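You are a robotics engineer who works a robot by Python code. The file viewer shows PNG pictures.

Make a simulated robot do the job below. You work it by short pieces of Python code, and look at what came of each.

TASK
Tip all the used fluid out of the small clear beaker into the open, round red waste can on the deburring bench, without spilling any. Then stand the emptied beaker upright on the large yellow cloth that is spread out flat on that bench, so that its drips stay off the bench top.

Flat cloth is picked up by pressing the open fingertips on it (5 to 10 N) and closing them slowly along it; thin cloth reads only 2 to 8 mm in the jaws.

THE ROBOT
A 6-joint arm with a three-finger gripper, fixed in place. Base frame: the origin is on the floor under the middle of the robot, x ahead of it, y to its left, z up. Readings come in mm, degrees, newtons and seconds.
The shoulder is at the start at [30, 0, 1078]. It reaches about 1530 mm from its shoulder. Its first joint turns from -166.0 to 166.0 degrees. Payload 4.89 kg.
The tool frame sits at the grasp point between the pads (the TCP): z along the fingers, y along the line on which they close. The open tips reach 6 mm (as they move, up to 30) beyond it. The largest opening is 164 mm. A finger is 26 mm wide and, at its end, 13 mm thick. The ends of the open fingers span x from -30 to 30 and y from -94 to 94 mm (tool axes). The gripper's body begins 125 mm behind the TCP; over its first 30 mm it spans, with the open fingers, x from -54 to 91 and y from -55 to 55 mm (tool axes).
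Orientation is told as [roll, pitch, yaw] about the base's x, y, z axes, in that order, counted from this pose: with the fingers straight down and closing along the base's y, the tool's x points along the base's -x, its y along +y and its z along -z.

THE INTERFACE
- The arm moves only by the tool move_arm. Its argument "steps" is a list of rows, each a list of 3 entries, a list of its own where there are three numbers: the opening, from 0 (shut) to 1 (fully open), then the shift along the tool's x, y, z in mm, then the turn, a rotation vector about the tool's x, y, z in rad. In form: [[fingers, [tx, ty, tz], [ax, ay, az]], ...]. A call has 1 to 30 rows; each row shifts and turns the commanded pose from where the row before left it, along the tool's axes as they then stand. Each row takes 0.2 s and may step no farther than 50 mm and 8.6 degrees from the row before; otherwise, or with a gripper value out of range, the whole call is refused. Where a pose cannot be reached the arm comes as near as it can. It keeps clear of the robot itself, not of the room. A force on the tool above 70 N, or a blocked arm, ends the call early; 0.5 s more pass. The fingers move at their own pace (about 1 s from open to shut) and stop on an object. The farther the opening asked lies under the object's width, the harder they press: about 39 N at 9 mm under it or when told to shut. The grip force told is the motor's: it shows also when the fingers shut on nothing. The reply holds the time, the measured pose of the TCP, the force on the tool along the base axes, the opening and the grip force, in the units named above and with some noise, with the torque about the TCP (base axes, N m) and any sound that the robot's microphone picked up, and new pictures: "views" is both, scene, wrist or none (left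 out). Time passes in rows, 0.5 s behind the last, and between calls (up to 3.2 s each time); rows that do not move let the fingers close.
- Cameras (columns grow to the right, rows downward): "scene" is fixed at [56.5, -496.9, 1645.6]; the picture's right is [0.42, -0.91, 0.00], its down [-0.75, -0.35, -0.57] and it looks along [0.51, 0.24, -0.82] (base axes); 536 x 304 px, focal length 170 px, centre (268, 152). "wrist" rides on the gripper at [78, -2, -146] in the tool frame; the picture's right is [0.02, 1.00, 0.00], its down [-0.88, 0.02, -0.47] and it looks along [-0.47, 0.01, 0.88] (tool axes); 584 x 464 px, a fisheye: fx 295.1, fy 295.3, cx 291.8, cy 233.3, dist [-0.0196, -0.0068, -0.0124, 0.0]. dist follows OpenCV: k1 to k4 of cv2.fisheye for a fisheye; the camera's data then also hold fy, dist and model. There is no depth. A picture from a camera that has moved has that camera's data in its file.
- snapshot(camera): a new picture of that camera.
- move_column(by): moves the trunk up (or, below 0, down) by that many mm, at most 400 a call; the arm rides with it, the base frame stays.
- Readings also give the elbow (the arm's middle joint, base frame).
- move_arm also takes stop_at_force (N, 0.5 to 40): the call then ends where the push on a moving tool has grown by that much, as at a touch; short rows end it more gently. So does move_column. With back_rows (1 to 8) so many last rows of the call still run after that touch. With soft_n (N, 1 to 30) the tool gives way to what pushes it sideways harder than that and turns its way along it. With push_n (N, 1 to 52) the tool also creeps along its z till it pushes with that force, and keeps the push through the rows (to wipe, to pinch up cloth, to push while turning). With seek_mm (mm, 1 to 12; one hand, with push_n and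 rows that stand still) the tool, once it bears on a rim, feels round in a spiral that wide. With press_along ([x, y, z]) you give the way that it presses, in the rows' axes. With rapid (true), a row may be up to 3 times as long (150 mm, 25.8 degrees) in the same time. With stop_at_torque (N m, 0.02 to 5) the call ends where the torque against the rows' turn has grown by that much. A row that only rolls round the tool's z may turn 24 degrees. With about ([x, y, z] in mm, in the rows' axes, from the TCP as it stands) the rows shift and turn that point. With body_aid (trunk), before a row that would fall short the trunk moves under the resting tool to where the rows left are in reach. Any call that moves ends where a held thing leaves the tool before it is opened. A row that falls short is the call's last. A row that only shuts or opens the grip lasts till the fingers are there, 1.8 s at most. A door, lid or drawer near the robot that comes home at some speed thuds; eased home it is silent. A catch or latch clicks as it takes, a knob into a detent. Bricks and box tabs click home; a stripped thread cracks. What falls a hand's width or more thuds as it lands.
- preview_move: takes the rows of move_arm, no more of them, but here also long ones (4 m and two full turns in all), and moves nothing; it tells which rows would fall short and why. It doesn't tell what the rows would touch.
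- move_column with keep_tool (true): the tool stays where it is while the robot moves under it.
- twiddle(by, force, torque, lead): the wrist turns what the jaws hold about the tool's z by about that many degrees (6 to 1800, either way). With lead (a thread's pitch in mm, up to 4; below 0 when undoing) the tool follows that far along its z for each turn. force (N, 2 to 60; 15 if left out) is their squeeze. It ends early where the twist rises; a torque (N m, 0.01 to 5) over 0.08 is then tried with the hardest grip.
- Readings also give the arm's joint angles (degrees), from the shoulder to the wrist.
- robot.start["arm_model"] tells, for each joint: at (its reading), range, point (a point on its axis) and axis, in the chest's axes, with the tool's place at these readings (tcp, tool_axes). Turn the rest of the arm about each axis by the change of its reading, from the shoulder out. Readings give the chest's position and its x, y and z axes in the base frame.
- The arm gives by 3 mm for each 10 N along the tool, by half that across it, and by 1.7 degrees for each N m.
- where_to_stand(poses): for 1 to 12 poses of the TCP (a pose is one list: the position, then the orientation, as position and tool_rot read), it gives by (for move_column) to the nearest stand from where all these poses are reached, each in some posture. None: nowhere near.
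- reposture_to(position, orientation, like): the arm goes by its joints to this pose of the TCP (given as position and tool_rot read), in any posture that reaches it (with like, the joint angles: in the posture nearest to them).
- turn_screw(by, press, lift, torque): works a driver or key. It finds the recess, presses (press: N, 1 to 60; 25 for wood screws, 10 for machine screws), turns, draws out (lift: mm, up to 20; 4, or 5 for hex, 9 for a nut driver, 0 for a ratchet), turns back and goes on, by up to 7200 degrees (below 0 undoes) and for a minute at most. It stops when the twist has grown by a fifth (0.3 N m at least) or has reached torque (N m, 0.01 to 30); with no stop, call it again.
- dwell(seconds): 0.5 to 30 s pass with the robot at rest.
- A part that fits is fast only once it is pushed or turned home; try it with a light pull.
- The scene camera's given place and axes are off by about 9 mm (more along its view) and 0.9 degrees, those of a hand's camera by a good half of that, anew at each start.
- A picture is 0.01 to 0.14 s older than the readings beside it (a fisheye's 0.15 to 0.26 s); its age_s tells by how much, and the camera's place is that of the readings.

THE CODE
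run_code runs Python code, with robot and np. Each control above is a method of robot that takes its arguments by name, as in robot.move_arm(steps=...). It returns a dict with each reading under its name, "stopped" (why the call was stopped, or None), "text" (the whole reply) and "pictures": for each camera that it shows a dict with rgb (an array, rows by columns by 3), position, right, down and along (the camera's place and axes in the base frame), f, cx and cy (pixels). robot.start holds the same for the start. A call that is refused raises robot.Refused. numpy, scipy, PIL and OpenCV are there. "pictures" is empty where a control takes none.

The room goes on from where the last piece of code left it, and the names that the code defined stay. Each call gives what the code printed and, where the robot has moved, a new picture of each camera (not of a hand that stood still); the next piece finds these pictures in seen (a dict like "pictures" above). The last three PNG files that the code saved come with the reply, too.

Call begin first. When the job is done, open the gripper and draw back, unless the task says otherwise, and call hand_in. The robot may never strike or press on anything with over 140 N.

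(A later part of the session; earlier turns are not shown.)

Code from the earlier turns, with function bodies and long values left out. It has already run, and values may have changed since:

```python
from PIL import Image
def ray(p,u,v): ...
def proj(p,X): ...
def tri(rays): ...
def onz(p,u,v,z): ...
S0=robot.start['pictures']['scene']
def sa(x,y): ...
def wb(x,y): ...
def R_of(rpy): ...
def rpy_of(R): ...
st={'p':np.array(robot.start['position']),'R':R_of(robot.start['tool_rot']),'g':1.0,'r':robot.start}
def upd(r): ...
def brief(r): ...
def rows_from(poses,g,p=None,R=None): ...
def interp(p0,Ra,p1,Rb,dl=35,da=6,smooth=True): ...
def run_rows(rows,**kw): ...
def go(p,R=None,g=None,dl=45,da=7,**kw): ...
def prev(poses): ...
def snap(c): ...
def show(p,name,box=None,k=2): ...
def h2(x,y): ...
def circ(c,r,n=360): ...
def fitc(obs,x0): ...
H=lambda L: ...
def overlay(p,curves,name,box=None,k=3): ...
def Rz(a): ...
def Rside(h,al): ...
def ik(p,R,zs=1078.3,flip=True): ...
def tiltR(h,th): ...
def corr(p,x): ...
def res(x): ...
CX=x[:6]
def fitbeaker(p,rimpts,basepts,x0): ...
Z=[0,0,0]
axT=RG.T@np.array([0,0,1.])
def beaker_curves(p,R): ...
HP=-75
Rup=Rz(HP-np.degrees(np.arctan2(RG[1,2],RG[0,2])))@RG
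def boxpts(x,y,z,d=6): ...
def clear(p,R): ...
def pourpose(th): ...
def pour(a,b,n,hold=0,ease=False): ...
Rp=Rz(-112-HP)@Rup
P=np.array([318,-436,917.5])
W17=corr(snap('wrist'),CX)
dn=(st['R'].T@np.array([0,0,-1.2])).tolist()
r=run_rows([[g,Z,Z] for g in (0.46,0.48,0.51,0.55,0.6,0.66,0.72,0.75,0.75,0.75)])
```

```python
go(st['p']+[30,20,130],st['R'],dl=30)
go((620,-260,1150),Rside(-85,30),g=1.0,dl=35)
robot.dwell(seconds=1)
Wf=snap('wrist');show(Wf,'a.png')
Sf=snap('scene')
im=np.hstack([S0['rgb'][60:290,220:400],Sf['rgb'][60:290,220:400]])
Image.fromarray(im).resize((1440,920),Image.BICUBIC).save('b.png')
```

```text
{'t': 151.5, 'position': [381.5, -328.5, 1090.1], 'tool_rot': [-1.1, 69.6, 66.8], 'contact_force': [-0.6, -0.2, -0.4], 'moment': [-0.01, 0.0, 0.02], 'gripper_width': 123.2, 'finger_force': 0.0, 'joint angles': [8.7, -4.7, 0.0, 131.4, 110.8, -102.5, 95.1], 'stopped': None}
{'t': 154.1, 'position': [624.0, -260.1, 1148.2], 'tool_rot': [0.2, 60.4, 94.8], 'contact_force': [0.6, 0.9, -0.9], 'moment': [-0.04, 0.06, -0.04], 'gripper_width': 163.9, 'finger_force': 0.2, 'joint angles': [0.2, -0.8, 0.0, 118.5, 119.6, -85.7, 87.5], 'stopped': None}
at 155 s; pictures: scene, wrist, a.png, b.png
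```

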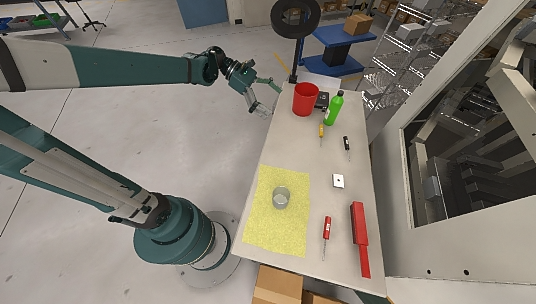

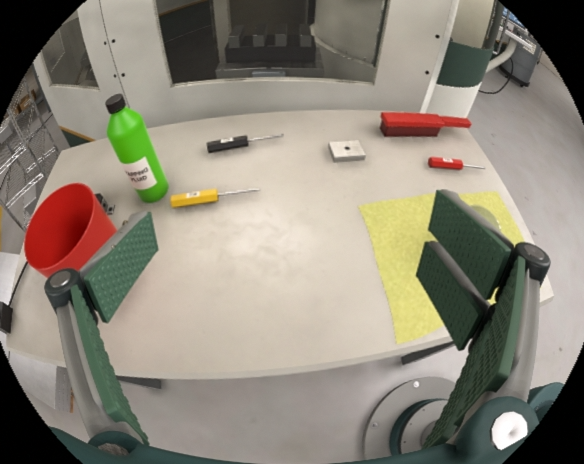

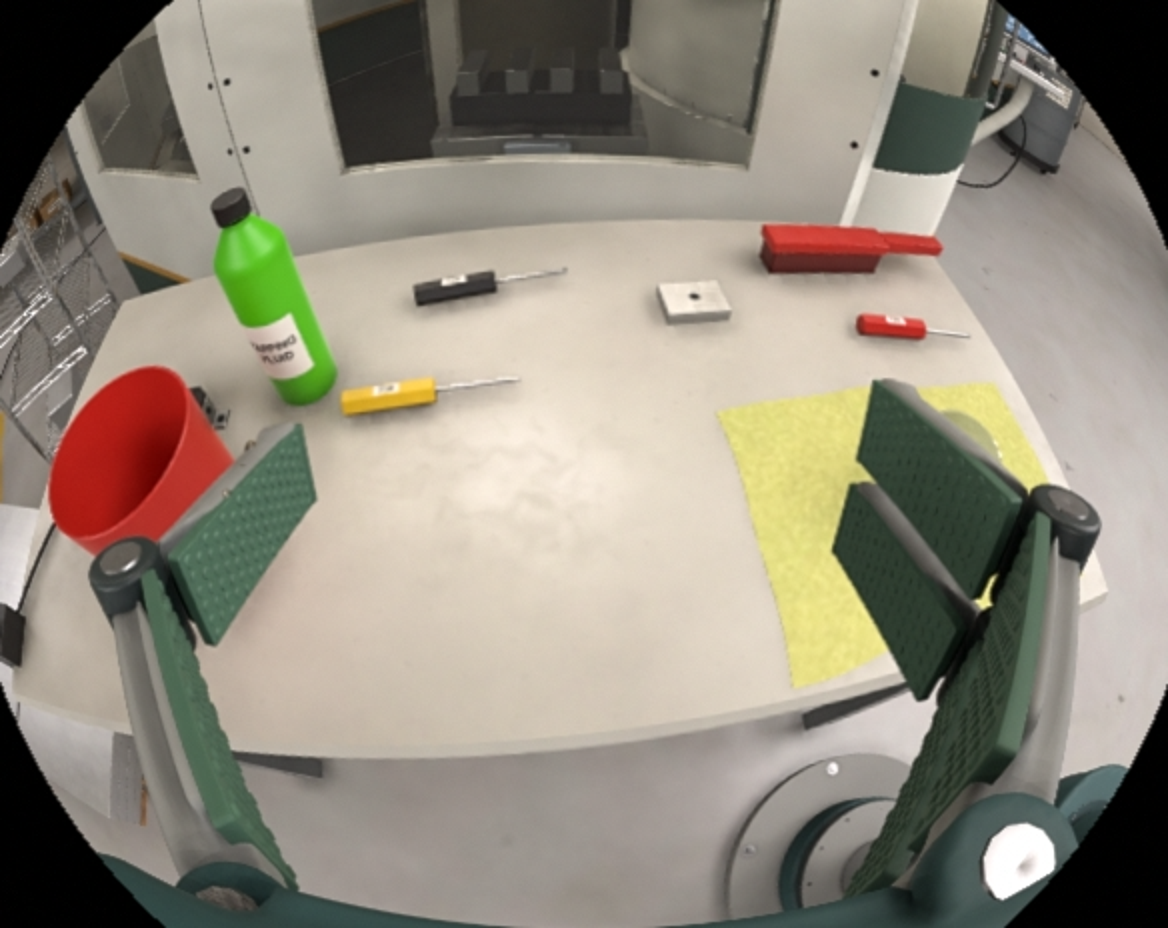

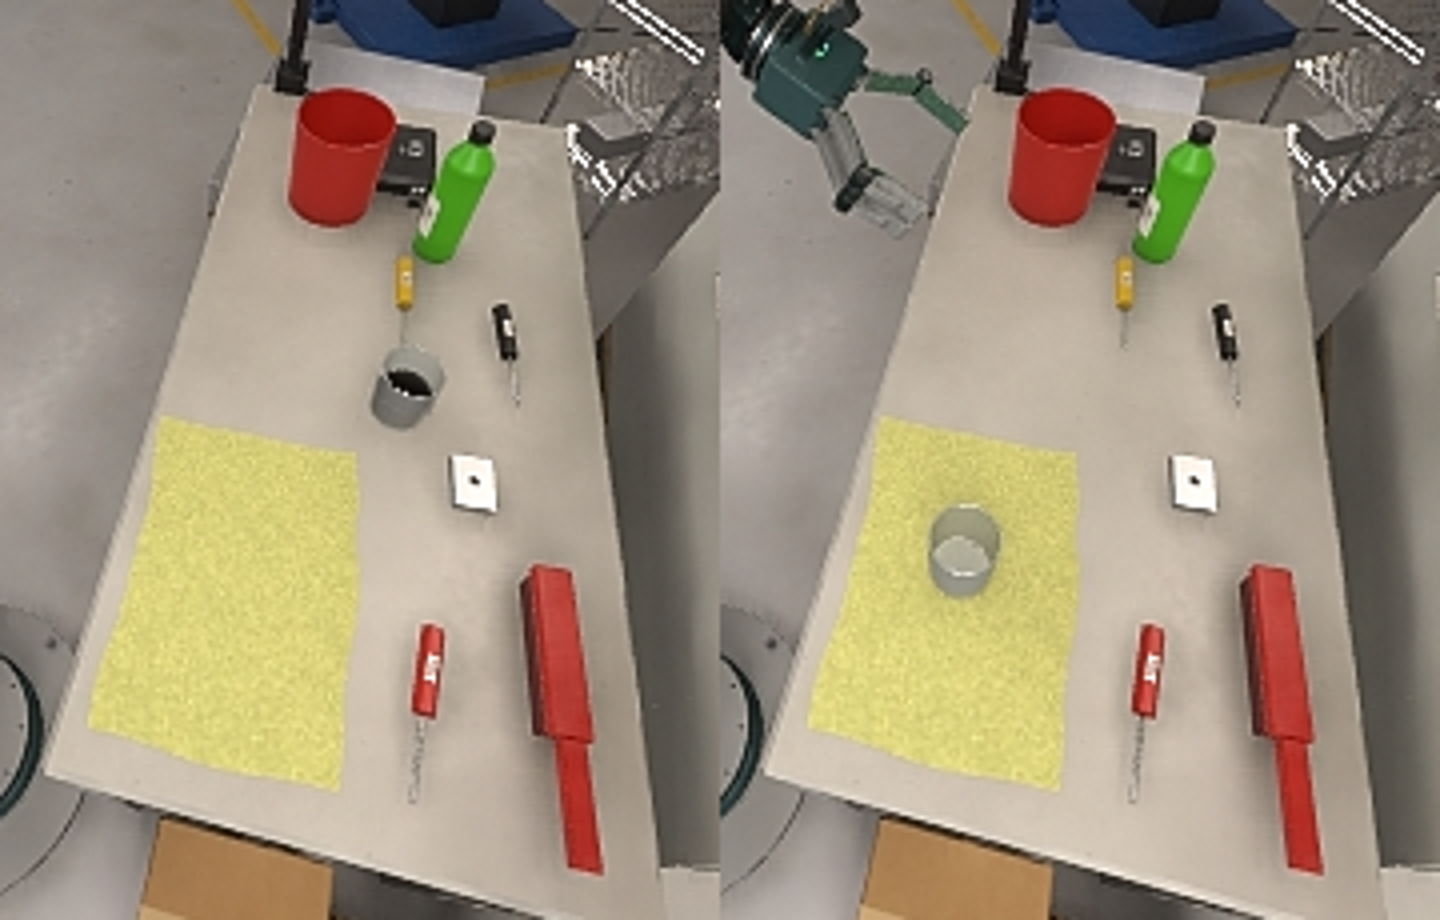

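Request:
hand_in()

```text
Handed in.
```

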